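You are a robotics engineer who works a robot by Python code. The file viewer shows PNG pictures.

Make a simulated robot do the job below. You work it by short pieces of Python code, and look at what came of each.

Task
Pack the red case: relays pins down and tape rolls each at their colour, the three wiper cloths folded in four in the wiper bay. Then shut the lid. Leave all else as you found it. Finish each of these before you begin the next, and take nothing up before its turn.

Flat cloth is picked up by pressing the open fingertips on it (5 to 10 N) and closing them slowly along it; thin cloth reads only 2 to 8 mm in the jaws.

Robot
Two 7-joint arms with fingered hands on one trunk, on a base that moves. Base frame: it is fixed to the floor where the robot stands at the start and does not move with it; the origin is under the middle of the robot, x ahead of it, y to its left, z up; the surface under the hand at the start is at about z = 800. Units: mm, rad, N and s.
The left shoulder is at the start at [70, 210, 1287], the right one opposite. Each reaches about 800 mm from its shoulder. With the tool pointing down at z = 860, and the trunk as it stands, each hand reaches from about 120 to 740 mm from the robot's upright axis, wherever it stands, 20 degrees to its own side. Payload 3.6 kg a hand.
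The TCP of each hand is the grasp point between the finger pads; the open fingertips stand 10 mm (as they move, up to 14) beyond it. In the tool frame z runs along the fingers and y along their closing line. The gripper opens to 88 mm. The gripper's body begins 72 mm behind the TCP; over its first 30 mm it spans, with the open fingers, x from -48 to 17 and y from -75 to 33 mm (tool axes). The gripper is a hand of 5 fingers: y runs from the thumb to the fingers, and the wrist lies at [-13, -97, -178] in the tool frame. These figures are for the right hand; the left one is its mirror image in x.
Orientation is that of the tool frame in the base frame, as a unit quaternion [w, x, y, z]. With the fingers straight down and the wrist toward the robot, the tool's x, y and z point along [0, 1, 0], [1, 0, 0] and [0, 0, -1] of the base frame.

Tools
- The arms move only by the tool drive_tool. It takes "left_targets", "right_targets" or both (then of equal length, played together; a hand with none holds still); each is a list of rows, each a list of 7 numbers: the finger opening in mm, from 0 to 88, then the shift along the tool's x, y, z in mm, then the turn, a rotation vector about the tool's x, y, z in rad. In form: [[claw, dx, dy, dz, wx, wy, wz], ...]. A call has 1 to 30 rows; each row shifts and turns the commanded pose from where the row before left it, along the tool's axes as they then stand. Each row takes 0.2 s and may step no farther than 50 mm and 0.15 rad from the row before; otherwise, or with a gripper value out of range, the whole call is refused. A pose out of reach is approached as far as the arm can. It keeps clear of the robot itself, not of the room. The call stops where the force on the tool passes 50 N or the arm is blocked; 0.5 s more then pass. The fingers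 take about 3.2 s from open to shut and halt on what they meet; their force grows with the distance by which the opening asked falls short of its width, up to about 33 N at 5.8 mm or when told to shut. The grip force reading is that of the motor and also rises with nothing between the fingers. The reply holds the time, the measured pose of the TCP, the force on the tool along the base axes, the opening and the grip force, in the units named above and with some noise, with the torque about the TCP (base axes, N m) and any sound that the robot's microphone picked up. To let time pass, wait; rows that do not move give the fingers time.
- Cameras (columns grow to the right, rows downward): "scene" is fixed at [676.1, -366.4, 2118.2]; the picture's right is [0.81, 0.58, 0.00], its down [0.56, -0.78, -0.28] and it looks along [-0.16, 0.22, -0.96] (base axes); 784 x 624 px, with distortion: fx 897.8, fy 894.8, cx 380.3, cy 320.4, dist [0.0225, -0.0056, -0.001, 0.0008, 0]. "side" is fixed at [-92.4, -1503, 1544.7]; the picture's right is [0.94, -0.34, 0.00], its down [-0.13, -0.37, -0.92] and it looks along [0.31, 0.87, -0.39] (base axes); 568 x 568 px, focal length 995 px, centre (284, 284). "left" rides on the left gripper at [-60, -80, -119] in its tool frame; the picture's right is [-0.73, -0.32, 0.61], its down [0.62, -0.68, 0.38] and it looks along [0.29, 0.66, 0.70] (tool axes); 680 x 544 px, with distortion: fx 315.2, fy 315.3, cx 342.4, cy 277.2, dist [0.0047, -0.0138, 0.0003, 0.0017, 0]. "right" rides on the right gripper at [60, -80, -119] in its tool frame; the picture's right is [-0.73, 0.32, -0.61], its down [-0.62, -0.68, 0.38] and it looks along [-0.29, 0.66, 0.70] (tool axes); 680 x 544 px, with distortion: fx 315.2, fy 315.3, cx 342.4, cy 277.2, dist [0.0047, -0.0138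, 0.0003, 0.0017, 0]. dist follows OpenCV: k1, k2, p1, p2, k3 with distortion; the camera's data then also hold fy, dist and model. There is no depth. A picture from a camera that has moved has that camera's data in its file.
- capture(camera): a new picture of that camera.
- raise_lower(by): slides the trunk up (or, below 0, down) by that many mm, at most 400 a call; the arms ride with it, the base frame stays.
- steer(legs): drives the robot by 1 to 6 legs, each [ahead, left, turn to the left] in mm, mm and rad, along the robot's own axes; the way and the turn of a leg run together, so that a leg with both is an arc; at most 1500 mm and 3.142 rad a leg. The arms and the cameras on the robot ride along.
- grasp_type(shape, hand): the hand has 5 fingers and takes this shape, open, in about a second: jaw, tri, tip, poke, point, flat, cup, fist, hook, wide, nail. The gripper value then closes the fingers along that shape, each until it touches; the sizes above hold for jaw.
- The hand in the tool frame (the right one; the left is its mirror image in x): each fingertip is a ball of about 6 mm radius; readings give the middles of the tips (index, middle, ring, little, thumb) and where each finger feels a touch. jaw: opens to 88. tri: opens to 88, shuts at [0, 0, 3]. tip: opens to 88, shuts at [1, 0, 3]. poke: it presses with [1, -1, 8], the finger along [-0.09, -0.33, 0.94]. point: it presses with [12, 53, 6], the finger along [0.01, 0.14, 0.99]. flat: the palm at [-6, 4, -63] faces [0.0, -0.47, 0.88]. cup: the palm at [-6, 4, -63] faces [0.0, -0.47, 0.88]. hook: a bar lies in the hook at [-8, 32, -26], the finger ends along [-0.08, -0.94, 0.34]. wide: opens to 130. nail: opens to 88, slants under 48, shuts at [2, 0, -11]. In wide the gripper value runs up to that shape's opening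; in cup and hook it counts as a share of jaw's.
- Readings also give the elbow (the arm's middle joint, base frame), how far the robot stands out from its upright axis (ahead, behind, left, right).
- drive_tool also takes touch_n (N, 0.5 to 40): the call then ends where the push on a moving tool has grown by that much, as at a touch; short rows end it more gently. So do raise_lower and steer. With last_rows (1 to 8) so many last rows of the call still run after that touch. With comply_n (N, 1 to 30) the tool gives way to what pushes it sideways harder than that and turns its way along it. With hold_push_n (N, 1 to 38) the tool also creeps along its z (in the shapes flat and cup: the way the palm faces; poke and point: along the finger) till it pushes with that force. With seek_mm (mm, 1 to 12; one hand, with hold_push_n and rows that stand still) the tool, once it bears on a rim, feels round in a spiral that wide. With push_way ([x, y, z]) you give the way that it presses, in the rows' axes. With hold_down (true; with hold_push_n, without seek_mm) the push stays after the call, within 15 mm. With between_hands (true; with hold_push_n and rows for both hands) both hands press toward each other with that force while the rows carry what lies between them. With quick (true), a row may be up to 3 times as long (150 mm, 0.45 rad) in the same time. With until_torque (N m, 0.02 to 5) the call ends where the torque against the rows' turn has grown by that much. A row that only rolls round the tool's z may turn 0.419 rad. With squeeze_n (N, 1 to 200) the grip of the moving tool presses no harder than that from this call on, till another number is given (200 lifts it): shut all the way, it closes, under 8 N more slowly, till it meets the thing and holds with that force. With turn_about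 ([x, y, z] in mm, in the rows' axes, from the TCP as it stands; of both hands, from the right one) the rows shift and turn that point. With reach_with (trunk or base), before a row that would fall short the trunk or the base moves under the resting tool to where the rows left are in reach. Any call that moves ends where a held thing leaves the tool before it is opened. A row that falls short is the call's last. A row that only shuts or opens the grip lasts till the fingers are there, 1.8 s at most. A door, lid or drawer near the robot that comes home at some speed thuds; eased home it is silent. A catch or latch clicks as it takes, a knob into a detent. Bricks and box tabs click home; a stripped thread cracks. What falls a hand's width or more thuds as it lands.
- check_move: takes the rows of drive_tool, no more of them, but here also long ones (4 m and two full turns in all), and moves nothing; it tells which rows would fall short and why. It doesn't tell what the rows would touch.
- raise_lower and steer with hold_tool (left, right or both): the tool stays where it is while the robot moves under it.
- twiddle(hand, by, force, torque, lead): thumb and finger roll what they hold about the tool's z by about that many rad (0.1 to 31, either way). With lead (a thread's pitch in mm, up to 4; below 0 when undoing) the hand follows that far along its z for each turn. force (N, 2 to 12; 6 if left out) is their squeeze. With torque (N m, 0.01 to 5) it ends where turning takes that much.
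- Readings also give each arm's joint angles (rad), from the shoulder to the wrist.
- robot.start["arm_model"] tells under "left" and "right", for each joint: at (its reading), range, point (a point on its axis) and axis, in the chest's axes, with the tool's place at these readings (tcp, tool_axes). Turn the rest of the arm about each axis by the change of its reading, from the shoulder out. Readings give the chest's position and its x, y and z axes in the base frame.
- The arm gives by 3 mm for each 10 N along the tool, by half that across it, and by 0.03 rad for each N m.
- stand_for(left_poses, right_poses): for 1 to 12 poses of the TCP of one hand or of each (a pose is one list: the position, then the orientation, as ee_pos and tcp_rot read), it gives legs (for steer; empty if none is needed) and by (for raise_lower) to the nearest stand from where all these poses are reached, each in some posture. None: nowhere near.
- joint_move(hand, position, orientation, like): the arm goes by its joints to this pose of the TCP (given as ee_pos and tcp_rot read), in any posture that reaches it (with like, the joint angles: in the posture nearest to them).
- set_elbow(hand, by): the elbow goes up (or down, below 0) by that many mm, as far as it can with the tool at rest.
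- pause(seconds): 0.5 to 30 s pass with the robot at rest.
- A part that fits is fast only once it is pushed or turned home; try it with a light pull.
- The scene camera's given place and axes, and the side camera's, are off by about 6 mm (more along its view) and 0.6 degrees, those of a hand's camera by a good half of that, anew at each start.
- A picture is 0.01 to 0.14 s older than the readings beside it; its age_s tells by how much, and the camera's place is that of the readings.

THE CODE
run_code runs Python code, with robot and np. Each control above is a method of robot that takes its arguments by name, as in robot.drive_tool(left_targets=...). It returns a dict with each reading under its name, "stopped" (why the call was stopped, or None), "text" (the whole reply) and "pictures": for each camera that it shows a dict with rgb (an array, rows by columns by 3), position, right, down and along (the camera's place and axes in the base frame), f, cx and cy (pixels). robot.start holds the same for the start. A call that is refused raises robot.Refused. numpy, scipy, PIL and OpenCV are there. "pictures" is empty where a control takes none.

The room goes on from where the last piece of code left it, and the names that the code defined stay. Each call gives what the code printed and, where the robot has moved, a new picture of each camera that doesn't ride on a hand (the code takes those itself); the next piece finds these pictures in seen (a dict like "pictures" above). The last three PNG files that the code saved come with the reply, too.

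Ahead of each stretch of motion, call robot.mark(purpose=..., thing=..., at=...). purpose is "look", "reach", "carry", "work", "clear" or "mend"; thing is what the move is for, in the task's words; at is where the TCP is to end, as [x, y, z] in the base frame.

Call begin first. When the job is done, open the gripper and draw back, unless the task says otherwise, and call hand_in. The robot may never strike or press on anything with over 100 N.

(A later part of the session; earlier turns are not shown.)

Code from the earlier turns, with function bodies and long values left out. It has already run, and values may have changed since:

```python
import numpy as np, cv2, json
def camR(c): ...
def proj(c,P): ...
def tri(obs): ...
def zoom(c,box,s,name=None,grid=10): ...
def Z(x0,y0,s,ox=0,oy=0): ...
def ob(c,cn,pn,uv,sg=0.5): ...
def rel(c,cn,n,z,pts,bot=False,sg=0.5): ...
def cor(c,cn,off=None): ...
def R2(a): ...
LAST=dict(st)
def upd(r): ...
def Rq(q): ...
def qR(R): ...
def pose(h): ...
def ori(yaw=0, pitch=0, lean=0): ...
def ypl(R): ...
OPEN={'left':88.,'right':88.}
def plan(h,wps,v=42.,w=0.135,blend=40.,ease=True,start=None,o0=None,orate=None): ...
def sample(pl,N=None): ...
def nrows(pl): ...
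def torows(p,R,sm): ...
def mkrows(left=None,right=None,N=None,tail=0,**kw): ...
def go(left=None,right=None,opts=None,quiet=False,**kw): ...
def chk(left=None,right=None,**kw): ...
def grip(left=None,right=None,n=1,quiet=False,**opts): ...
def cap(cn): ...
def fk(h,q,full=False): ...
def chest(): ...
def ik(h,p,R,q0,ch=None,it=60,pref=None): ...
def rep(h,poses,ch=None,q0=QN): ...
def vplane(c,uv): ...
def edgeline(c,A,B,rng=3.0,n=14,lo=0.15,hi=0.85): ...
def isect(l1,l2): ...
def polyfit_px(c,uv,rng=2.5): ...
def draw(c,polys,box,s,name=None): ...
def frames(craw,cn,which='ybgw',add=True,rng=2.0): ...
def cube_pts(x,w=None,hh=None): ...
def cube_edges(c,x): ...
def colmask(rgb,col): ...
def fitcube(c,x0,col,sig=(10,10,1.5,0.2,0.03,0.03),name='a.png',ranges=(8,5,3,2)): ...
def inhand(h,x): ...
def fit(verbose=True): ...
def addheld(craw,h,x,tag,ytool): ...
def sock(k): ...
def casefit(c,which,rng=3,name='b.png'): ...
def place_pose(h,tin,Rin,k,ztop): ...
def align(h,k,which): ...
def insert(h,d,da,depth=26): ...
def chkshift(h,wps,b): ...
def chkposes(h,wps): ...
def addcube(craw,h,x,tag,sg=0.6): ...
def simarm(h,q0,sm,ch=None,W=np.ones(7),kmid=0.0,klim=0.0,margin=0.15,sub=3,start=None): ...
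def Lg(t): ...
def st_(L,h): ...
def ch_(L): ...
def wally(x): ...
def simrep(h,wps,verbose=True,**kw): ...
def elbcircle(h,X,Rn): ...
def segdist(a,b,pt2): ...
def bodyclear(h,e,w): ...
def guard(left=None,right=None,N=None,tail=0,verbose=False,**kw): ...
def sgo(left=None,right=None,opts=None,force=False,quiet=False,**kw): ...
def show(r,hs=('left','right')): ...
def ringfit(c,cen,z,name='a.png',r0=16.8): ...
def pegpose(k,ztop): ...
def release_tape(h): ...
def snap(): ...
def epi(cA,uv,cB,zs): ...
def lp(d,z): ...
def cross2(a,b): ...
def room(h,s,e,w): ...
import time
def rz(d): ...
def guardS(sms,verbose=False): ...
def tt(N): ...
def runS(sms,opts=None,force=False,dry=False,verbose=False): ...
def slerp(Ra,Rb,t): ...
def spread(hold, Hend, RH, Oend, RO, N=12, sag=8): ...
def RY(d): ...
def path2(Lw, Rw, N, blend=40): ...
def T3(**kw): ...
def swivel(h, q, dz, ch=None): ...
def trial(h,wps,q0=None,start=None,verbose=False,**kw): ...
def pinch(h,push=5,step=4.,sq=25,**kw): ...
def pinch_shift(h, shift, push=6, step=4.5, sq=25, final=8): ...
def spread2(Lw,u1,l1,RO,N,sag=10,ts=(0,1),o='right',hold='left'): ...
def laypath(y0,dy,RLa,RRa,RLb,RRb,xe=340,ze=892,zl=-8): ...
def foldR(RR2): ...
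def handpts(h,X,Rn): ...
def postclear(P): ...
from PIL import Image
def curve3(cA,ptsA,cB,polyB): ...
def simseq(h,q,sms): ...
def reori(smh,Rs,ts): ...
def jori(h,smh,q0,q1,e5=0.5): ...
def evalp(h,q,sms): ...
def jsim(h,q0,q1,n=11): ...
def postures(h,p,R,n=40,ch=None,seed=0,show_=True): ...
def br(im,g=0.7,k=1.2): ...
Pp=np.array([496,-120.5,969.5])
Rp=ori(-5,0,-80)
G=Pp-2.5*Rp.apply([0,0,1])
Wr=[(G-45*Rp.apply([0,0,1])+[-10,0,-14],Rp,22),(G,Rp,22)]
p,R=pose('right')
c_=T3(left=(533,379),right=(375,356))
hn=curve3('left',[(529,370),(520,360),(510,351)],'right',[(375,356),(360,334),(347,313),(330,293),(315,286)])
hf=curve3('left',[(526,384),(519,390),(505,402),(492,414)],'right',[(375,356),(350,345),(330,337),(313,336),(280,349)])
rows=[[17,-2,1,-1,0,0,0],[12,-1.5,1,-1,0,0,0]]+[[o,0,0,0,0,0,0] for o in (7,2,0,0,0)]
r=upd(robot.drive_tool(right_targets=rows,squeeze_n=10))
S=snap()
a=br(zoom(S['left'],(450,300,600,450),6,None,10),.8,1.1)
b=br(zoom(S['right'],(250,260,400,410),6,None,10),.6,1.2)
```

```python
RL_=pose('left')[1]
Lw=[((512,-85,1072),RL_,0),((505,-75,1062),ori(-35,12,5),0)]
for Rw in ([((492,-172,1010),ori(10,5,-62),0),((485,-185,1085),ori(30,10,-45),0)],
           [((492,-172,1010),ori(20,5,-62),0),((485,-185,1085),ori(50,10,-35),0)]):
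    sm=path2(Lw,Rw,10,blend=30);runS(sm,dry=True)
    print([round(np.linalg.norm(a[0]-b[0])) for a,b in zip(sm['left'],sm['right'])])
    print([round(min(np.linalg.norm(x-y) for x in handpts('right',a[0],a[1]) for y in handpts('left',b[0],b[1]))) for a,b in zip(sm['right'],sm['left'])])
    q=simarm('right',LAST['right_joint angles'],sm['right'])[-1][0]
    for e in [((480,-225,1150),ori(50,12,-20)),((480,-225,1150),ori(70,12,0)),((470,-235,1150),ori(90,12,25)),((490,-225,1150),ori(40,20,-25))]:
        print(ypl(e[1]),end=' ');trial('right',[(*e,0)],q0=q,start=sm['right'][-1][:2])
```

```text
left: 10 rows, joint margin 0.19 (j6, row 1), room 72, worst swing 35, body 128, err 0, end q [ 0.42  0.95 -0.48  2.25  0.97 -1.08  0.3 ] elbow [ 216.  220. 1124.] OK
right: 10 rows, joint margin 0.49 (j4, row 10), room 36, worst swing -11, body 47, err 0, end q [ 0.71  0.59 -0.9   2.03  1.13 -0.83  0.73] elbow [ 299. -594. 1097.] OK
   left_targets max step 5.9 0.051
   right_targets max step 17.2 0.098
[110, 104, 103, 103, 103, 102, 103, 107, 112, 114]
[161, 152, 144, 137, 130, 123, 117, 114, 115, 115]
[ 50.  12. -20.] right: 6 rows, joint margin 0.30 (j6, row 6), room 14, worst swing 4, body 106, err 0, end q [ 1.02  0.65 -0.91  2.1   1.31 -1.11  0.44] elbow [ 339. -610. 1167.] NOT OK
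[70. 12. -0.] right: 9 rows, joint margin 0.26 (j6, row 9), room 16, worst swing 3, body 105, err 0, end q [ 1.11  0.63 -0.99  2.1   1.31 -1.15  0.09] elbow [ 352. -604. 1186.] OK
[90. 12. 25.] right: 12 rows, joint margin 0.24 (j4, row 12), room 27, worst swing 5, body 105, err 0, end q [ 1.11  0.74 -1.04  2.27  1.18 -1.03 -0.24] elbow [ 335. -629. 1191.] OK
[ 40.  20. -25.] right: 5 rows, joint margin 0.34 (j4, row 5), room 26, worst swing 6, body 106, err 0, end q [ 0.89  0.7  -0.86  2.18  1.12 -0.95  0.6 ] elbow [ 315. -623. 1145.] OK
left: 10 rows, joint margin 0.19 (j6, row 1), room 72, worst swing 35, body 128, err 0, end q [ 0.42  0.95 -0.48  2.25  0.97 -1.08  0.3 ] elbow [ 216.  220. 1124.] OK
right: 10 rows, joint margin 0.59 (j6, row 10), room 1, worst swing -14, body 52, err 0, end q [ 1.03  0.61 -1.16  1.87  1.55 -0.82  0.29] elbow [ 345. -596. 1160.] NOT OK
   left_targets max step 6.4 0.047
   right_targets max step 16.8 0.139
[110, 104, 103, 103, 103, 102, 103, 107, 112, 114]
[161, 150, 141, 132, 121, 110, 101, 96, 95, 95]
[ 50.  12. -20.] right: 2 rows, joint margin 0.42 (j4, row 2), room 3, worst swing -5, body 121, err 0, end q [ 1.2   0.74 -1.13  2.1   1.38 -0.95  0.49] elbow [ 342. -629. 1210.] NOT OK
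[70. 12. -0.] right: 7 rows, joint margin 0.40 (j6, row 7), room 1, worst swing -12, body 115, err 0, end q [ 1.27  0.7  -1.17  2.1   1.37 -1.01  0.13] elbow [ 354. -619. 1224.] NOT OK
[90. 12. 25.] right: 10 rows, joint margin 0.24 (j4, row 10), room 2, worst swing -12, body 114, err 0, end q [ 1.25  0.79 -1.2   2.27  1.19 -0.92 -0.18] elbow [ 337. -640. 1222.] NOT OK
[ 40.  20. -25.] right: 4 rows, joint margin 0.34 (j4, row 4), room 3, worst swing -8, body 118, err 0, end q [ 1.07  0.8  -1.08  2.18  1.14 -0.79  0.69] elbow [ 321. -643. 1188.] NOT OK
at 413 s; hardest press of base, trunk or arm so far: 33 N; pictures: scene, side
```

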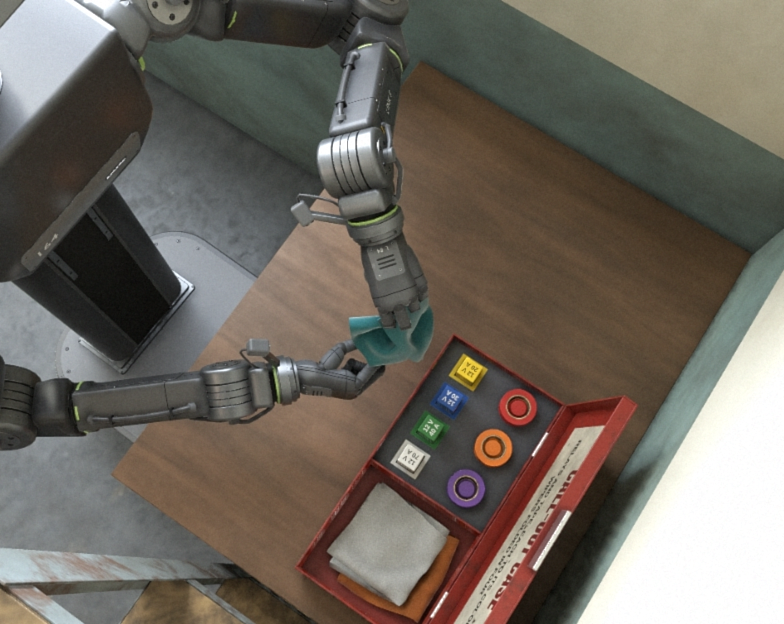

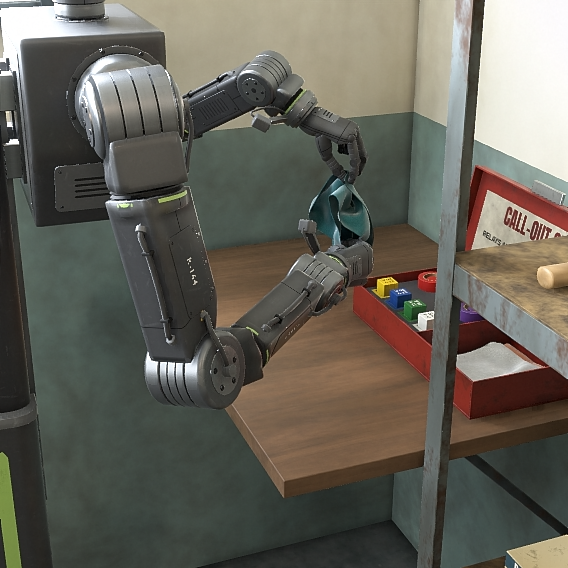

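```python
Lw=[((506,-88,1070),RL_,0),((492,-82,1058),ori(-35,12,5),0)]
Rw=[((486,-168,1010),ori(10,5,-62),0),((470,-182,1085),ori(28,10,-45),0)]
sm=path2(Lw,Rw,10,blend=30);print([round(np.linalg.norm(a[0]-b[0])) for a,b in zip(sm['left'],sm['right'])])
robot.mark(purpose='mend',thing='teal wiper cloth (hand it over to the right hand by one corner)',at=[470,-182,1085])
runS(sm)
grip(left=30,n=1)
time.sleep(1);S=snap()
Image.fromarray(S['left']['rgb']).resize((1020,816)).save('l.png');Image.fromarray(br(S['right']['rgb'],.75,1.1)).resize((1020,816)).save('r.png')
```

```text
[109, 103, 99, 97, 96, 94, 94, 98, 103, 106]
left: 10 rows, joint margin 0.18 (j4, row 5), room 71, worst swing 35, body 128, err 0, end q [ 0.39  0.95 -0.49  2.29  0.93 -1.08  0.34] elbow [ 211.  221. 1121.] OK
right: 10 rows, joint margin 0.41 (j4, row 10), room 52, worst swing -11, body 46, err 0, end q [ 0.65  0.58 -0.87  2.1   1.01 -0.87  0.82] elbow [ 289. -592. 1086.] OK
   left_targets max step 5.6 0.052
   right_targets max step 18.1 0.095
left t 416.3 [ 490.9  -82.9 1058.3] [-34.86  11.99   4.85] F [-0.2, -0.6, 1.3] open 2.5 grip 11.5 touch None
right t 416.3 [ 469.6 -182.9 1084.7] [ 27.93  10.05 -45.3 ] F [2.4, -0.5, 0.1] open 4.2 grip 9.4 touch None
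   elbows [209.0, 221.0, 1122.0] [290.0, -598.0, 1090.0]
left t 417.5 [ 491.   -83.1 1058.3] [-34.87  11.84   4.9 ] F [-0.2, 0.7, 0.9] open 31.4 grip 0.0 touch None
at 419 s; hardest press of base, trunk or arm so far: 33 N; pictures: scene, side, l.png, r.png
```

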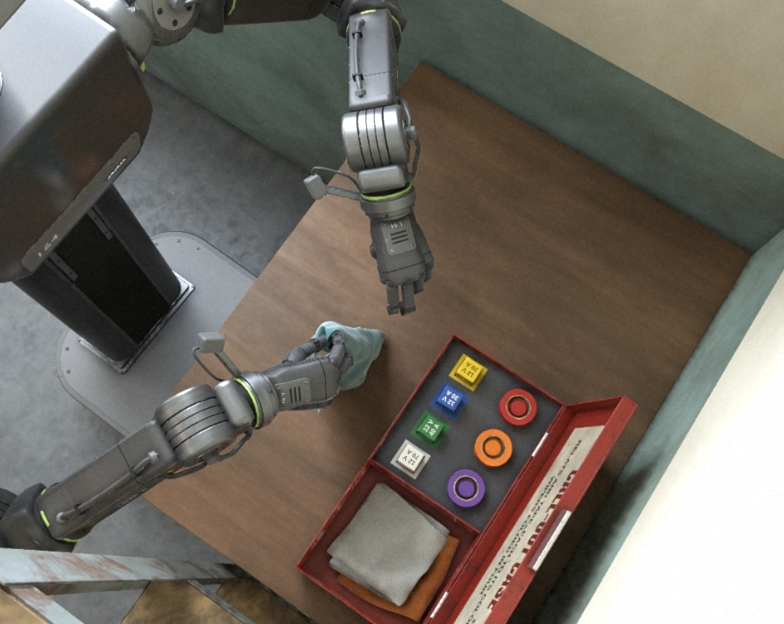

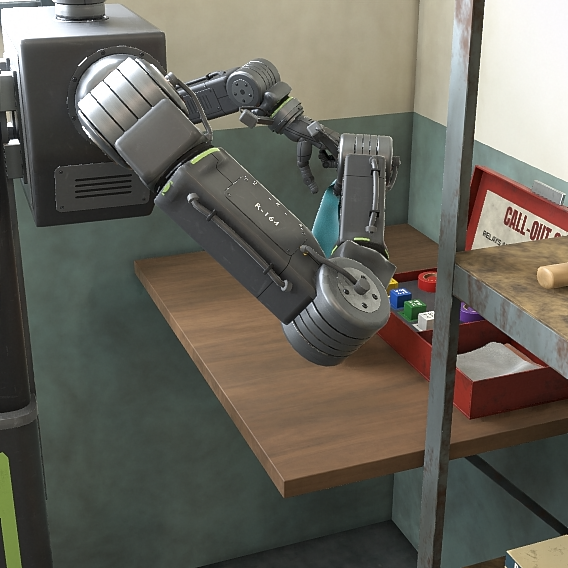

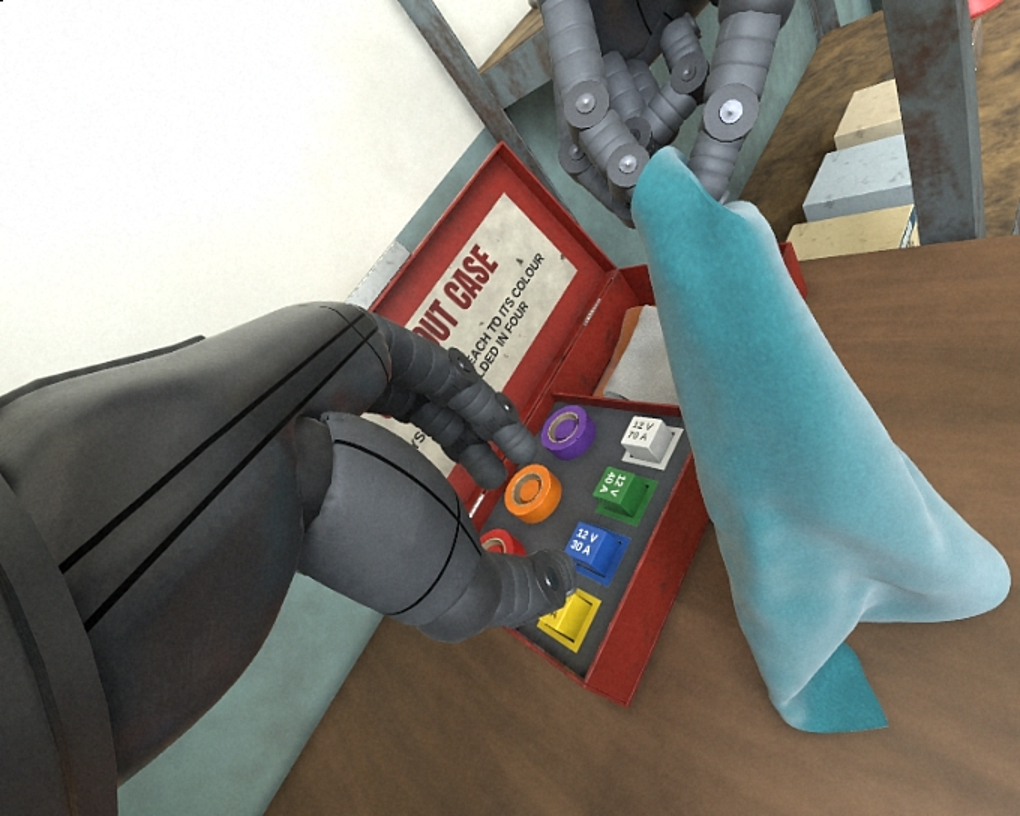

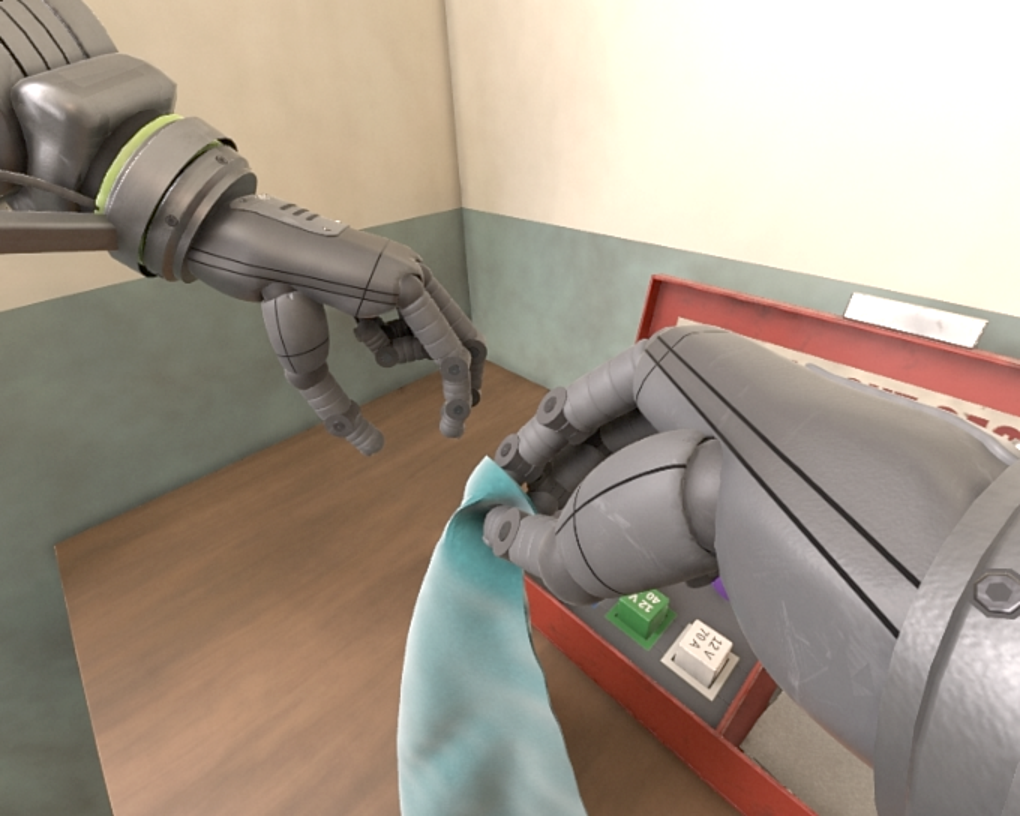

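```python
Rw=[((462,-232,1160),ori(92,10,25),0)]
Lw=[((470,-62,1010),ori(-15,22,35),26),((445,-88,950),ori(-12,8,62),26)]
guard(left=Lw,right=Rw,verbose=True)
```

```text
left: 13 rows, joint margin 0.22 (j4, row 1), room 46, worst swing 17, body 131, err 0, end q [-0.15  0.84 -0.32  1.89  1.98 -0.59 -0.24] elbow [ 111.  201. 1073.] OK
    [ 489.  -81. 1054.] [-33.  13.   7.] [ 0.34  0.97 -0.46  2.3   0.94 -1.03  0.36] [ 201.  224. 1120.]
    [ 486.  -78. 1046.] [-30.  15.  12.] [ 0.24  0.99 -0.41  2.29  0.96 -0.91  0.37] [ 182.  230. 1121.]
    [ 482.  -74. 1038.] [-27.  17.  17.] [ 0.13  1.02 -0.36  2.28  0.99 -0.79  0.38] [ 165.  235. 1122.]
    [ 479.  -71. 1030.] [-24.  19.  22.] [ 0.04  1.03 -0.31  2.26  1.03 -0.68  0.38] [ 149.  238. 1122.]
    [ 475.  -69. 1022.] [-20.  20.  27.] [-0.05  1.04 -0.28  2.23  1.08 -0.56  0.36] [ 135.  239. 1122.]
    [ 472.  -67. 1014.] [-17.  22.  33.] [-0.12  1.04 -0.27  2.21  1.14 -0.45  0.33] [ 123.  240. 1122.]
    [ 468.  -68. 1004.] [-14.  21.  38.] [-0.13  1.06 -0.3   2.17  1.28 -0.37  0.26] [ 121.  242. 1126.]
    [463. -70. 993.] [-13.  18.  43.] [-0.12  1.07 -0.36  2.11  1.51 -0.34  0.1 ] [ 124.  243. 1127.]
    [459. -74. 982.] [-13.  16.  48.] [-0.12  1.02 -0.35  2.06  1.69 -0.38 -0.05] [ 121.  235. 1115.]
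    [454. -79. 972.] [-12.  13.  53.] [-0.14  0.96 -0.34  2.01  1.82 -0.45 -0.14] [ 117.  224. 1100.]
    [450. -83. 961.] [-12.  11.  57.] [-0.15  0.89 -0.32  1.95  1.91 -0.52 -0.2 ] [ 113.  213. 1085.]
    [446. -87. 953.] [-12.   9.  61.] [-0.15  0.85 -0.32  1.9   1.96 -0.57 -0.23] [ 111.  205. 1076.]
    [445. -88. 950.] [-12.   8.  62.] [-0.15  0.84 -0.32  1.89  1.98 -0.59 -0.24] [ 111.  201. 1073.]
right: 13 rows, joint margin 0.23 (j4, row 13), room 32, worst swing 14, body 105, err 0, end q [ 1.16  0.72 -1.05  2.28  1.22 -1.07 -0.24] elbow [ 344. -625. 1202.] OK
    [ 469. -186. 1088.] [ 31.  12. -42.] [ 0.7   0.61 -0.91  2.11  1.04 -0.85  0.78] [ 295. -600. 1097.]
    [ 469. -190. 1095.] [ 36.  15. -37.] [ 0.75  0.63 -0.92  2.12  1.07 -0.87  0.69] [ 302. -603. 1107.]
    [ 468. -194. 1101.] [ 41.  17. -31.] [ 0.8   0.64 -0.94  2.13  1.1  -0.88  0.59] [ 309. -607. 1118.]
    [ 467. -198. 1108.] [ 47.  19. -25.] [ 0.85  0.65 -0.96  2.15  1.12 -0.9   0.49] [ 315. -610. 1128.]
    [ 467. -202. 1114.] [ 53.  20. -18.] [ 0.89  0.66 -0.97  2.16  1.14 -0.92  0.4 ] [ 320. -612. 1138.]
    [ 466. -207. 1121.] [ 59.  20. -12.] [ 0.93  0.67 -0.98  2.17  1.16 -0.94  0.3 ] [ 325. -614. 1148.]
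    [ 465. -211. 1127.] [65. 20. -5.] [ 0.98  0.68 -1.    2.19  1.18 -0.97  0.21] [ 330. -616. 1158.]
    [ 465. -215. 1134.] [71. 19.  1.] [ 1.02  0.69 -1.01  2.2   1.19 -0.99  0.12] [ 334. -618. 1167.]
    [ 464. -219. 1140.] [76. 18.  8.] [ 1.05  0.69 -1.02  2.22  1.2  -1.01  0.03] [ 337. -620. 1176.]
    [ 463. -224. 1147.] [82. 16. 14.] [ 1.09  0.7  -1.03  2.24  1.21 -1.03 -0.06] [ 340. -621. 1185.]
    [ 463. -228. 1153.] [87. 13. 20.] [ 1.13  0.71 -1.04  2.26  1.22 -1.05 -0.15] [ 342. -623. 1193.]
    [ 462. -231. 1158.] [91. 11. 23.] [ 1.15  0.71 -1.04  2.27  1.22 -1.06 -0.21] [ 343. -624. 1199.]
    [ 462. -232. 1160.] [92. 10. 25.] [ 1.16  0.72 -1.05  2.28  1.22 -1.07 -0.24] [ 344. -625. 1202.]
at 419 s; hardest press of base, trunk or arm so far: 33 N; pictures: none, as the robot has not moved
```

```python
robot.mark(purpose='reach',thing='teal wiper cloth, second corner',at=[445,-88,950])
sgo(left=Lw,right=Rw)
time.sleep(2.2);S=snap()
Image.fromarray(S['left']['rgb']).resize((1360,1088)).save('l.png');Image.fromarray(br(S['right']['rgb'],.75,1.1)).resize((1020,816)).save('r.png')
Image.fromarray(br(zoom(S['scene'],(230,290,400,450),6,None,10),.7,1.2)).save('s.png')
```

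```text
left: 13 rows, joint margin 0.22 (j4, row 1), room 46, worst swing 17, body 131, err 0, end q [-0.15  0.84 -0.32  1.89  1.98 -0.59 -0.24] elbow [ 111.  201. 1073.] OK
right: 13 rows, joint margin 0.23 (j4, row 13), room 32, worst swing 14, body 105, err 0, end q [ 1.16  0.72 -1.05  2.28  1.22 -1.07 -0.24] elbow [ 344. -625. 1202.] OK
left t 422.9 [444.7 -88.3 949.8] [-12.09   8.18  62.32] F [-2.0, 0.9, 2.3] open 25.8 grip 0.0 touch None
right t 422.9 [ 461.8 -231.3 1160.1] [91.92  9.68 25.08] F [1.7, -0.3, -0.3] open 4.2 grip 9.5 touch None
   elbows [110.0, 202.0, 1075.0] [345.0, -626.0, 1205.0]
at 426 s; hardest press of base, trunk or arm so far: 33 N; pictures: scene, side, l.png, r.png, s.png
```

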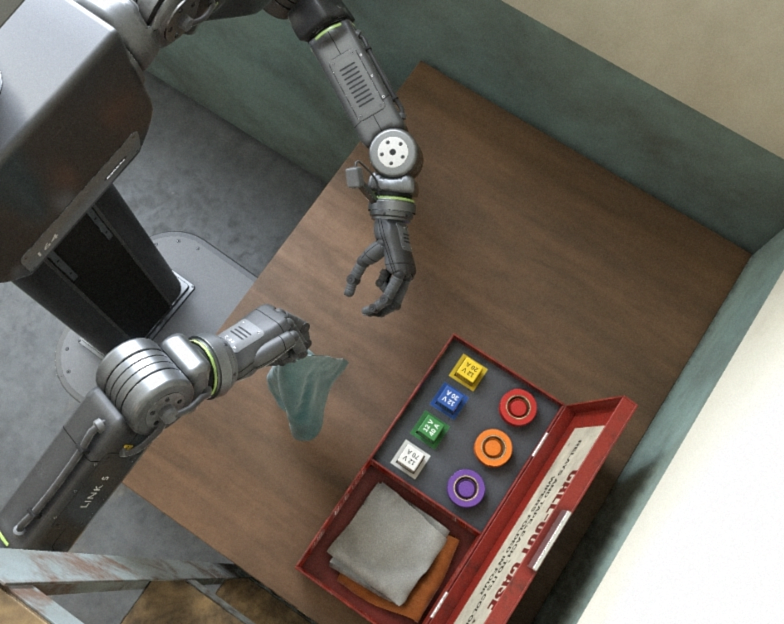

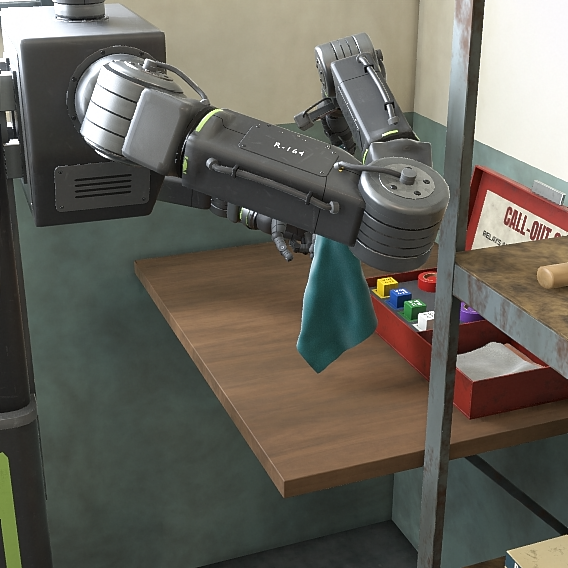

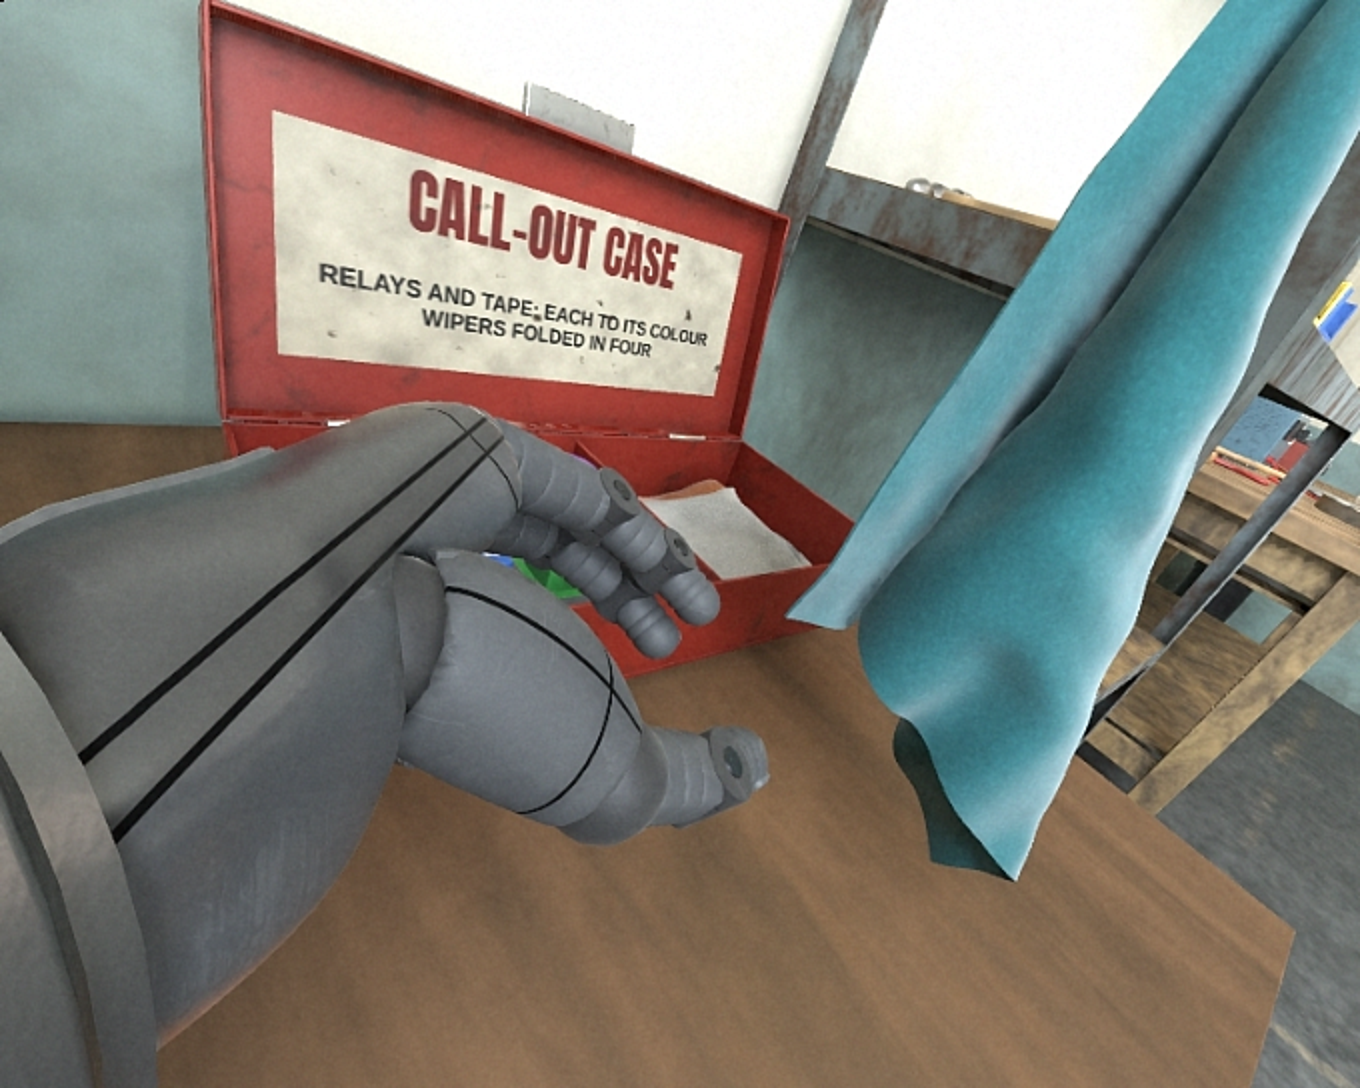

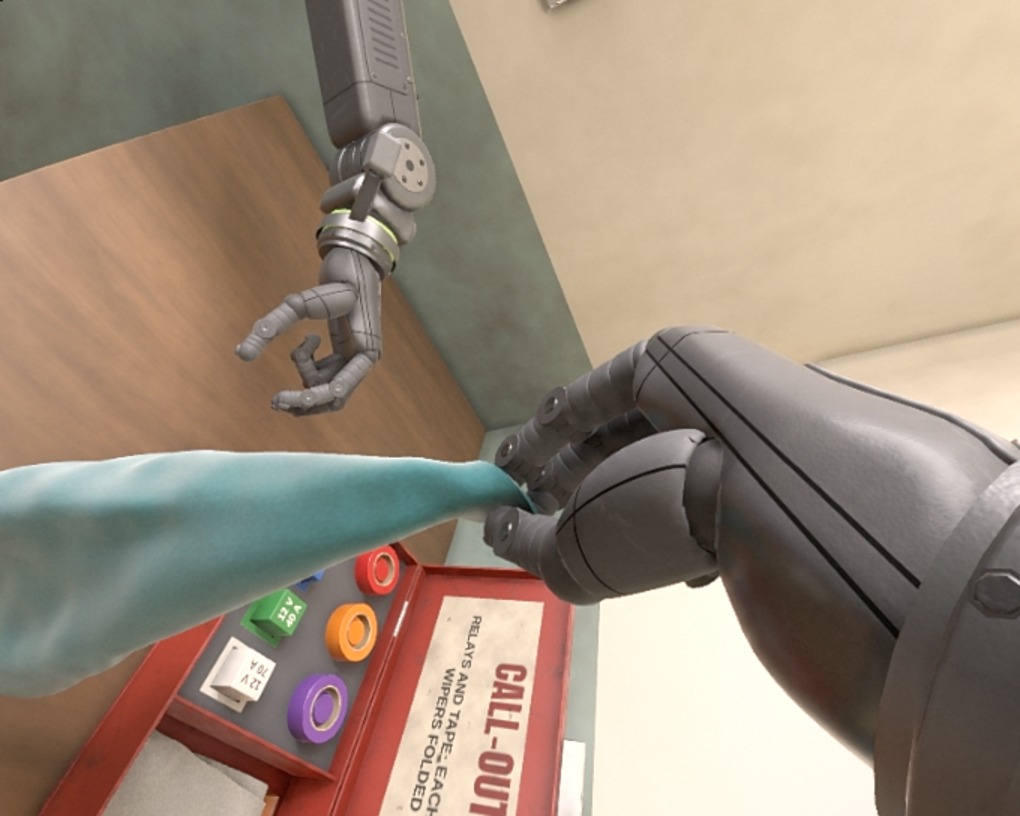

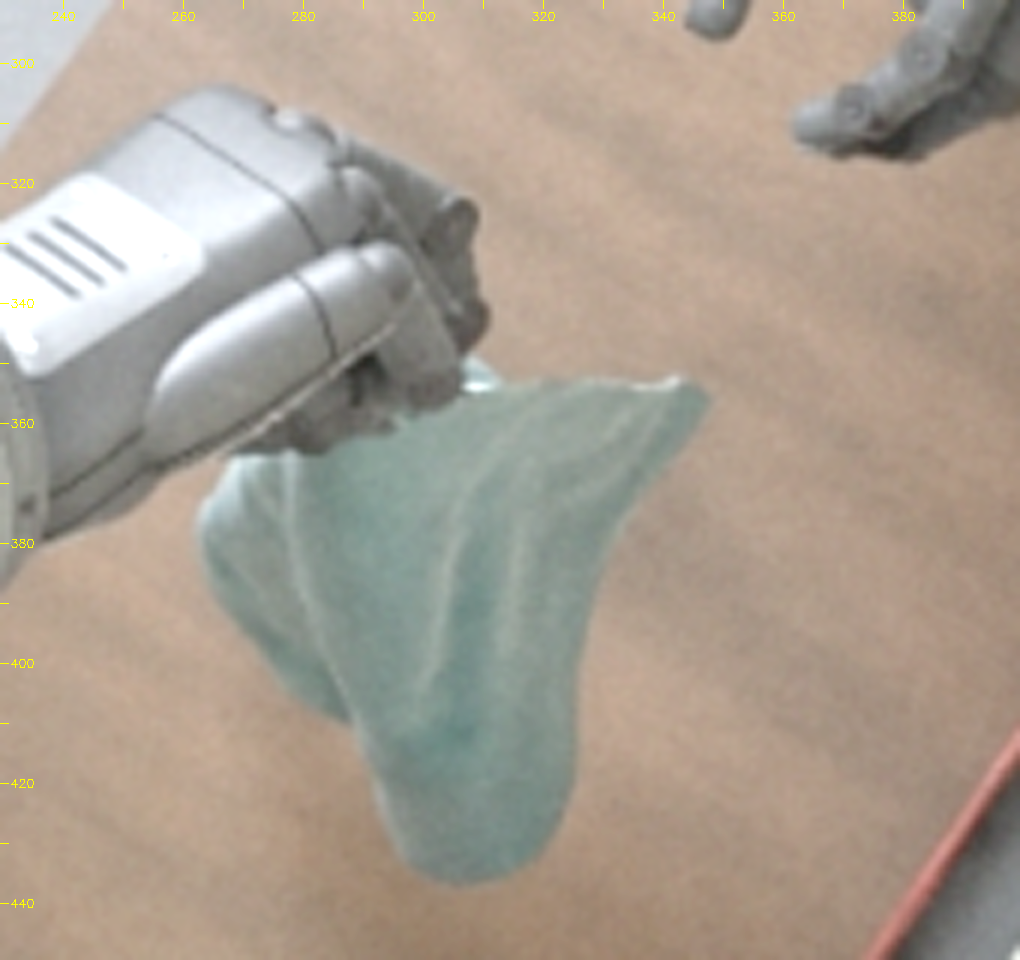

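```python
S=snap()
a=br(zoom(S['left'],(370,230,490,380),6,None,10),.8,1.1);b=br(zoom(S['scene'],(290,330,365,420),10,None,5),.7,1.2)
Image.fromarray(np.hstack([a,b])).save('e.png')
```

```text
at 426 s; hardest press of base, trunk or arm so far: 33 N; pictures: e.png
```

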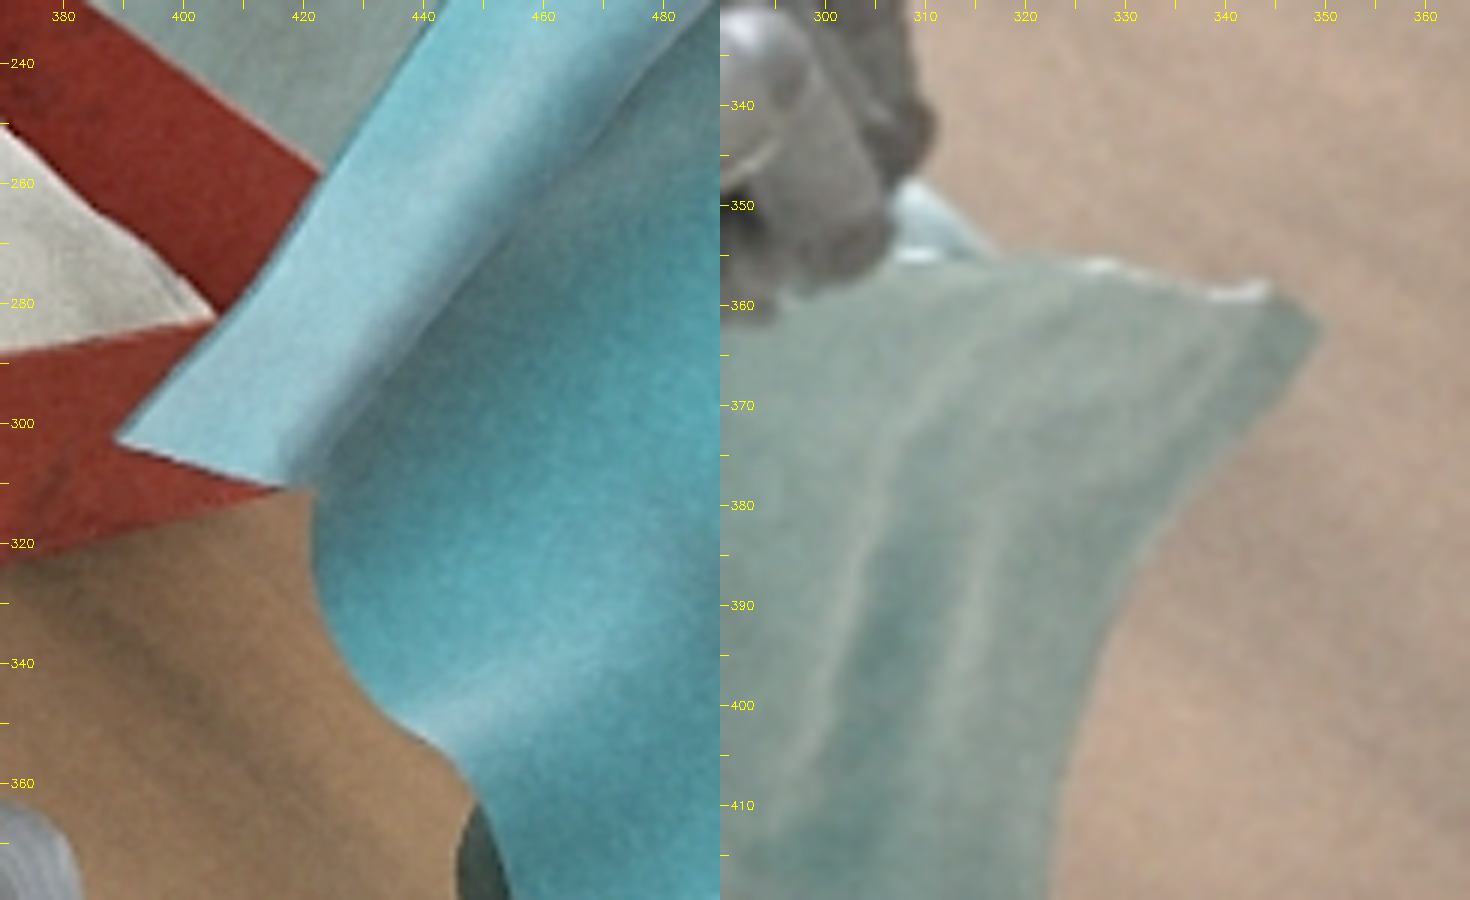

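```python
def tipL(S):
    im=S['left']['rgb'].astype(int)[270:335,370:420];m=(im[...,2]>im[...,0]+25)&(im[...,1]>120)
    ys,xs=np.nonzero(m);i=np.argmin(xs-0.3*ys);return xs[i]+370,ys[i]+270
for k in range(4):
    S=snap();print(LAST['t'],tipL(S));time.sleep(.35)
a=br(zoom(S['left'],(370,230,490,380),6,None,10),.8,1.1);b=br(zoom(S['scene'],(290,330,365,420),10,None,5),.7,1.2)
Image.fromarray(np.hstack([a,b])).save('e.png')
```

```text
422.9 (np.int64(391), np.int64(302))
422.9 (np.int64(391), np.int64(302))
422.9 (np.int64(391), np.int64(302))
422.9 (np.int64(391), np.int64(302))
at 426 s; hardest press of base, trunk or arm so far: 33 N; pictures: e.png
```

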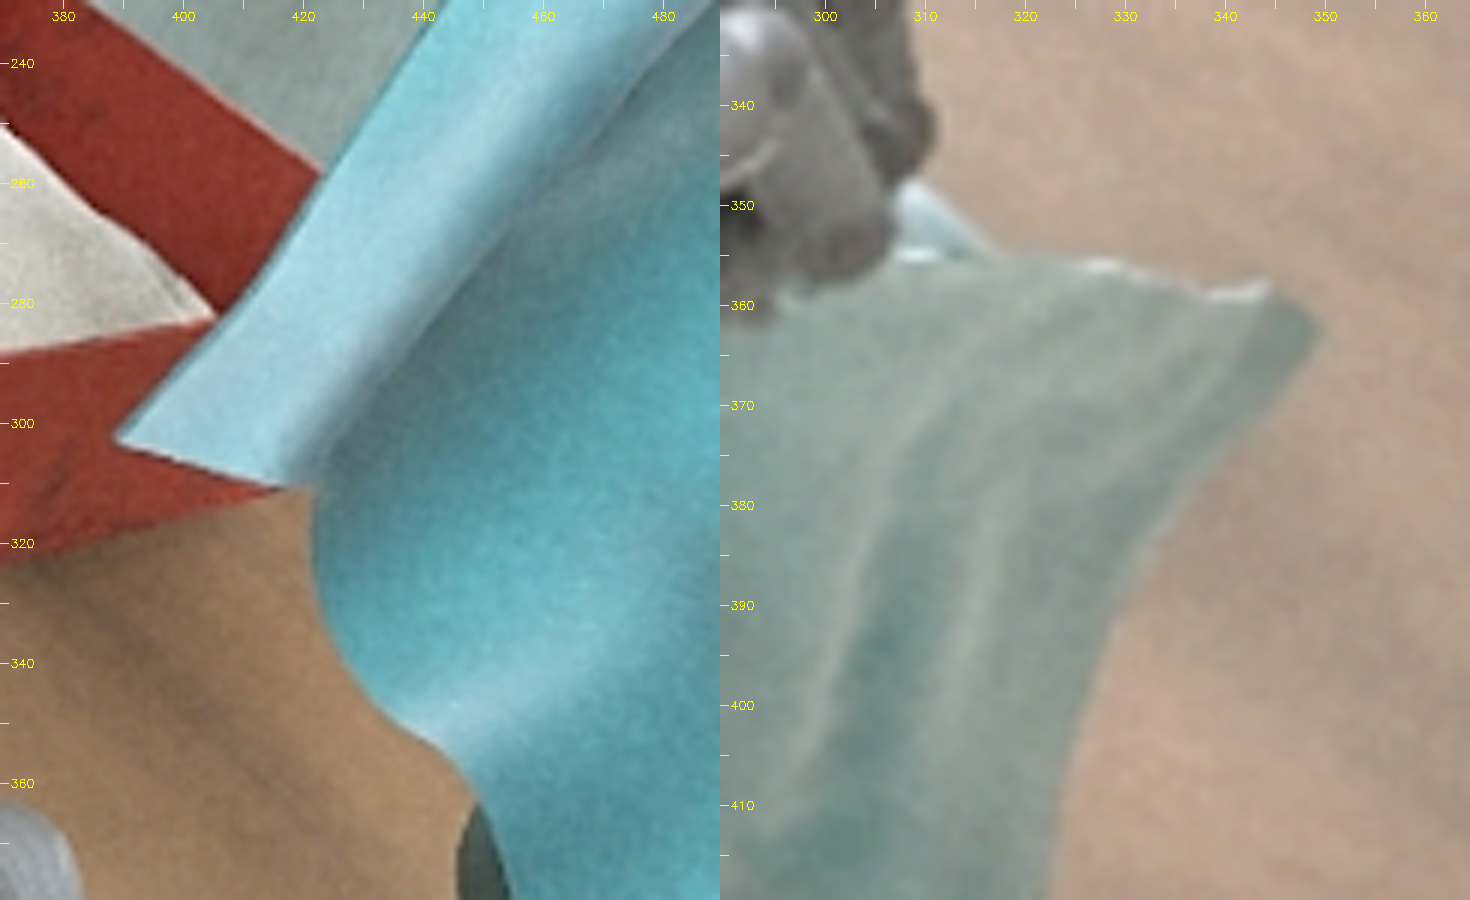

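```python
Ta=T3(left=(388.5,302.5),scene=(350,362));Tb=T3(left=(393,308),scene=(347.5,355.7))
print('upper');hu=curve3('left',[(398,291),(409,279),(423,259),(443,230)],'scene',[(350,362),(344,358),(338,358.5),(327,355.5),(317,355.5)])
print('lower');hl=curve3('left',[(398,305),(408,308),(417,310)],'scene',[(350,362),(344,370),(335,380),(328,392),(324,405)])
print('lobe');T3(left=(424,325),scene=(309,348))
for yL,yawR,lnR in[(10,125,55),(0,130,55),(20,135,55)]:
    print('--',yL,yawR,lnR)
    yR=yL-221
    q,s_=trial('right',[((500,yR,1074),ori(yawR,0,lnR),0)])
    q,s_=trial('right',[((505,yR,1030),ori(yawR,0,lnR),0),((445,yR,997),ori(yawR,0,lnR),0),((385,yR,938),ori(yawR,0,lnR),0),((343,yR,888),ori(yawR,0,lnR),0)],q0=q,start=s_)
    q,s_=trial('right',[((386,yR,882),ori(yawR,5,lnR),0),((436,yR,860),ori(yawR,8,lnR-5),0),((466,yR,822),ori(yawR,10,lnR-8),0)],q0=q,start=s_)
    q,s_=trial('left',[((485,-170,950),ori(-5,0,70),0),((500,yL,1074),ori(-25,12,0),0)])
    q,s_=trial('left',[((505,yL,1030),ori(-28,8),0),((445,yL,997),ori(-30,5),0),((385,yL,938),ori(-32,2),0),((343,yL,888),ori(-33),0)],q0=q,start=s_)
    q,s_=trial('left',[((386,yL,882),ori(-30,-4),0),((436,yL,860),ori(-26,-9),0),((476,yL,822),ori(-22,-14),0)],q0=q,start=s_)
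```

```text
[ 481.6 -162.4  928.1] [[np.float64(0.2), np.float64(0.1)], [np.float64(0.1), np.float64(0.0)]]
[ 473.7 -157.8  930.4] [[np.float64(-0.2), np.float64(-0.1)], [np.float64(-0.1), np.float64(-0.0)]]
upper
(398, 291) [348.2 360.8] [ 480.2 -164.5  939.2] 0.1
(409, 279) [345.5 359. ] [ 477.9 -166.6  950.8] 0.0
(423, 259) [343.2 358.1] [ 477.4 -170.1  967. ] 0.0
(443, 230) [340.  358.3] [ 477.9 -176.5  988.4] 0.0
lower
(398, 305) [344.9 368.8] [ 480.8 -173.7  924.7] 0.1
(408, 308) [338.9 375.7] [ 479.2 -185.8  921. ] 0.1
(417, 310) [333.  383.5] [ 478.6 -198.8  917.2] 0.1
lobe
[ 438.6 -173.3  933.9] [[np.float64(22.6), np.float64(9.6)], [np.float64(10.9), np.float64(1.5)]]
-- 10 125 55
right: 8 rows, joint margin 0.24 (j4, row 1), room 23, worst swing 9, body 126, err 0, end q [ 1.01  0.76 -1.26  2.08  1.38 -0.6  -1.4 ] elbow [ 318. -634. 1166.] OK
right: 8 rows, joint margin 0.33 (j4, row 5), room 23, worst swing -9, body 95, err 0, end q [ 0.35  0.79 -1.35  2.12  0.64 -0.33 -1.32] elbow [ 197. -640. 1069.] OK
right: 5 rows, joint margin 0.19 (j3, row 5), room 15, worst swing -7, body 97, err 0, end q [ 1.23  0.39 -2.37  1.47  1.04  0.47 -0.82] elbow [ 379. -539. 1171.] OK
left: 13 rows, joint margin 0.20 (j4, row 13), room 15, worst swing 12, body 123, err 0, end q [ 0.43  1.35 -0.56  2.31  0.93 -0.84  0.56] elbow [ 171.  275. 1223.] OK
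left: 8 rows, joint margin 0.13 (j4, row 5), room 7, worst swing 7, body 149, err 0, end q [-0.11  1.42 -0.81  2.34  0.21 -0.57  0.85] elbow [ 128.  280. 1218.] NOT OK
left: 6 rows, joint margin 0.21 (j4, row 1), room 14, worst swing 14, body 134, err 0, end q [ 0.38  0.91 -0.91  1.78  0.71 -0.97  0.39] elbow [ 208.  207. 1102.] NOT OK
-- 0 130 55
right: 8 rows, joint margin 0.24 (j4, row 1), room 12, worst swing -0, body 126, err 0, end q [ 0.96  0.77 -1.18  2.04  1.6  -0.67 -1.66] elbow [ 312. -638. 1160.] NOT OK
right: 8 rows, joint margin 0.36 (j4, row 5), room 13, worst swing -9, body 109, err 0, end q [ 0.43  0.84 -1.4   2.1   1.   -0.3  -1.65] elbow [ 209. -650. 1083.] NOT OK
right: 5 rows, joint margin 0.44 (j7, row 5), room 35, worst swing -8, body 94, err 0, end q [ 0.61  0.57 -1.33  1.42  2.16 -0.59 -2.56] elbow [ 273. -582. 1066.] OK
left: 13 rows, joint margin 0.19 (j4, row 13), room 19, worst swing 13, body 123, err 0, end q [ 0.45  1.31 -0.58  2.32  0.9  -0.89  0.58] elbow [ 177.  272. 1213.] OK
left: 8 rows, joint margin 0.12 (j4, row 5), room 10, worst swing 10, body 141, err 0, end q [-0.1   1.38 -0.81  2.36  0.21 -0.61  0.83] elbow [ 127.  277. 1207.] NOT OK
left: 6 rows, joint margin 0.20 (j4, row 1), room 18, worst swing 17, body 132, err 0, end q [ 0.38  0.89 -0.91  1.78  0.69 -0.99  0.41] elbow [ 210.  202. 1097.] OK
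-- 20 135 55
right: 9 rows, joint margin 0.24 (j4, row 1), room 10, worst swing -5, body 119, err 0, end q [ 0.96  0.7  -1.16  1.96  1.68 -0.74 -1.77] elbow [ 324. -618. 1152.] NOT OK
right: 8 rows, joint margin 0.42 (j4, row 5), room 11, worst swing -11, body 114, err 0, end q [ 0.48  0.77 -1.41  2.06  1.18 -0.36 -1.83] elbow [ 225. -636. 1077.] NOT OK
right: 5 rows, joint margin 0.46 (j7, row 5), room 41, worst swing -9, body 84, err 0, end q [ 0.6   0.48 -1.26  1.35  2.07 -0.72 -2.55] elbow [ 278. -560. 1057.] OK
left: 13 rows, joint margin 0.22 (j4, row 13), room 12, worst swing 10, body 123, err 0, end q [ 0.41  1.4  -0.55  2.3   0.96 -0.79  0.54] elbow [ 165.  279. 1233.] NOT OK
left: 8 rows, joint margin 0.15 (j4, row 5), room 6, worst swing 6, body 157, err 0, end q [-0.1   1.46 -0.82  2.33  0.19 -0.53  0.88] elbow [ 129.  282. 1229.] NOT OK
left: 6 rows, joint margin 0.22 (j4, row 1), room 12, worst swing 12, body 137, err 0, end q [ 0.38  0.93 -0.91  1.77  0.74 -0.94  0.38] elbow [ 206.  212. 1107.] NOT OK
at 426 s; hardest press of base, trunk or arm so far: 33 N; pictures: none, as the robot has not moved
```

```python
def fullsim(dc,yL,yawR,lnR,dzL=0,dzR=0,xs=500):
    keep=list(LAST['chest position']);dc=np.array(dc,float)
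    LAST['chest position']=(np.array(keep)+dc).tolist();yR=yL-221
    try:
        out=[]
        for h,segs in(('right',[[((xs,yR,1074),ori(yawR,0,lnR),0)],[((xs+5,yR,1030),ori(yawR,0,lnR),0),((445,yR,997),ori(yawR,0,lnR),0),((385,yR,938),ori(yawR,0,lnR),0),((343,yR,888),ori(yawR,0,lnR),0)],[((386,yR,882),ori(yawR,3,lnR),0),((436,yR,860),ori(yawR,5,lnR-5),0),((466,yR,822),ori(yawR,5,lnR-8),0)]]),
                      ('left',[[(np.array([478,-170,945])+dc,ori(-5,0,70),0),((xs,yL,1074),ori(-25,12,0),0)],[((xs+5,yL,1030),ori(-28,8),0),((445,yL,997),ori(-30,5),0),((385,yL,938),ori(-32,2),0),((343,yL,888),ori(-33),0)],[((386,yL,882),ori(-30,-4),0),((436,yL,860),ori(-26,-9),0),((476,yL,822),ori(-22,-14),0)]])):
            q=np.array(LAST[h+'_joint angles']);dz=dzL if h=='left' else dzR
            if dz: q=swivel(h,q,dz)[0]
            s_=(pose(h)[0]+dc,pose(h)[1]);sms=[]
            for w in segs:
                sm_=sample(plan(h,w,start=s_),10);sms+=sm_;s_=sm_[-1][:2]
            simseq(h,q,sms)
    finally: LAST['chest position']=keep
for dc in([0,0,0],[-45,0,0],[0,0,70],[-30,0,60]):
    for a in((-35,120,50),(-20,125,55)):
        print(dc,a);fullsim(dc,*a)
```

```text
[0, 0, 0] (-35, 120, 50)
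   right margin 0.17 j3 row 30 room 13 body 96 err 0 end q [ 1.29  0.49 -2.39  1.59  1.18  0.34 -0.94] elbow [ 374. -569. 1190.]
   left margin 0.09 j4 row 17 room 23 body 113 err 0 end q [ 0.4   0.81 -0.93  1.8   0.62 -1.05  0.47] elbow [ 219.  184. 1083.]
[0, 0, 0] (-20, 125, 55)
   right margin 0.16 j3 row 30 room 13 body 103 err 0 end q [ 1.28  0.45 -2.4   1.54  1.1   0.42 -0.94] elbow [ 377. -558. 1184.]
   left margin 0.10 j4 row 17 room 16 body 124 err 0 end q [ 0.39  0.84 -0.92  1.79  0.65 -1.03  0.45] elbow [ 215.  192. 1089.]
[-45, 0, 0] (-35, 120, 50)
   right margin 0.25 j4 row 1 room 26 body 101 err 0 end q [ 0.69  0.6  -1.36  1.42  1.98 -0.5  -2.27] elbow [ 241. -592. 1083.]
   left margin 0.22 j4 row 17 room 32 body 116 err 0 end q [ 0.53  0.74 -0.98  1.62  0.7  -1.03  0.39] elbow [ 206.  167. 1085.]
[-45, 0, 0] (-20, 125, 55)
   right margin 0.25 j4 row 1 room 26 body 93 err 0 end q [ 0.62  0.55 -1.25  1.36  2.02 -0.58 -2.46] elbow [ 233. -578. 1067.]
   left margin 0.23 j4 row 17 room 26 body 119 err 0 end q [ 0.52  0.77 -0.97  1.62  0.73 -1.01  0.36] elbow [ 202.  175. 1089.]
[0, 0, 70] (-35, 120, 50)
   right margin 0.21 j3 row 30 room 19 body 92 err 0 end q [ 1.09  0.39 -2.35  1.29  0.97  0.44 -0.77] elbow [ 359. -541. 1204.]
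   left margin 0.25 j4 row 10 room 41 body 109 err 0 end q [ 0.34  0.69 -0.94  1.56  0.55 -0.89  0.4 ] elbow [ 214.  157. 1126.]
[0, 0, 70] (-20, 125, 55)
   right margin 0.15 j3 row 30 room 18 body 86 err 0 end q [ 1.09  0.33 -2.42  1.22  0.99  0.55 -0.84] elbow [ 363. -523. 1200.]
   left margin 0.26 j4 row 10 room 34 body 113 err 0 end q [ 0.34  0.72 -0.93  1.55  0.59 -0.87  0.37] elbow [ 212.  164. 1131.]
[-30, 0, 60] (-35, 120, 50)
   right margin 0.08 j3 row 30 room 26 body 88 err 0 end q [ 1.18  0.31 -2.49  1.22  1.04  0.53 -0.69] elbow [ 347. -518. 1212.]
   left margin 0.32 j4 row 16 room 44 body 107 err 0 end q [ 0.44  0.67 -0.98  1.48  0.63 -0.9   0.36] elbow [ 207.  150. 1122.]
[-30, 0, 60] (-20, 125, 55)
   right margin 0.24 j4 row 1 room 25 body 76 err 0 end q [ 0.5   0.44 -1.17  1.15  2.08 -0.64 -2.7 ] elbow [ 229. -547. 1099.]
   left margin 0.33 j4 row 16 room 37 body 110 err 0 end q [ 0.43  0.7  -0.97  1.48  0.66 -0.88  0.32] elbow [ 204.  157. 1126.]
at 426 s; hardest press of base, trunk or arm so far: 33 N; pictures: none, as the robot has not moved
```

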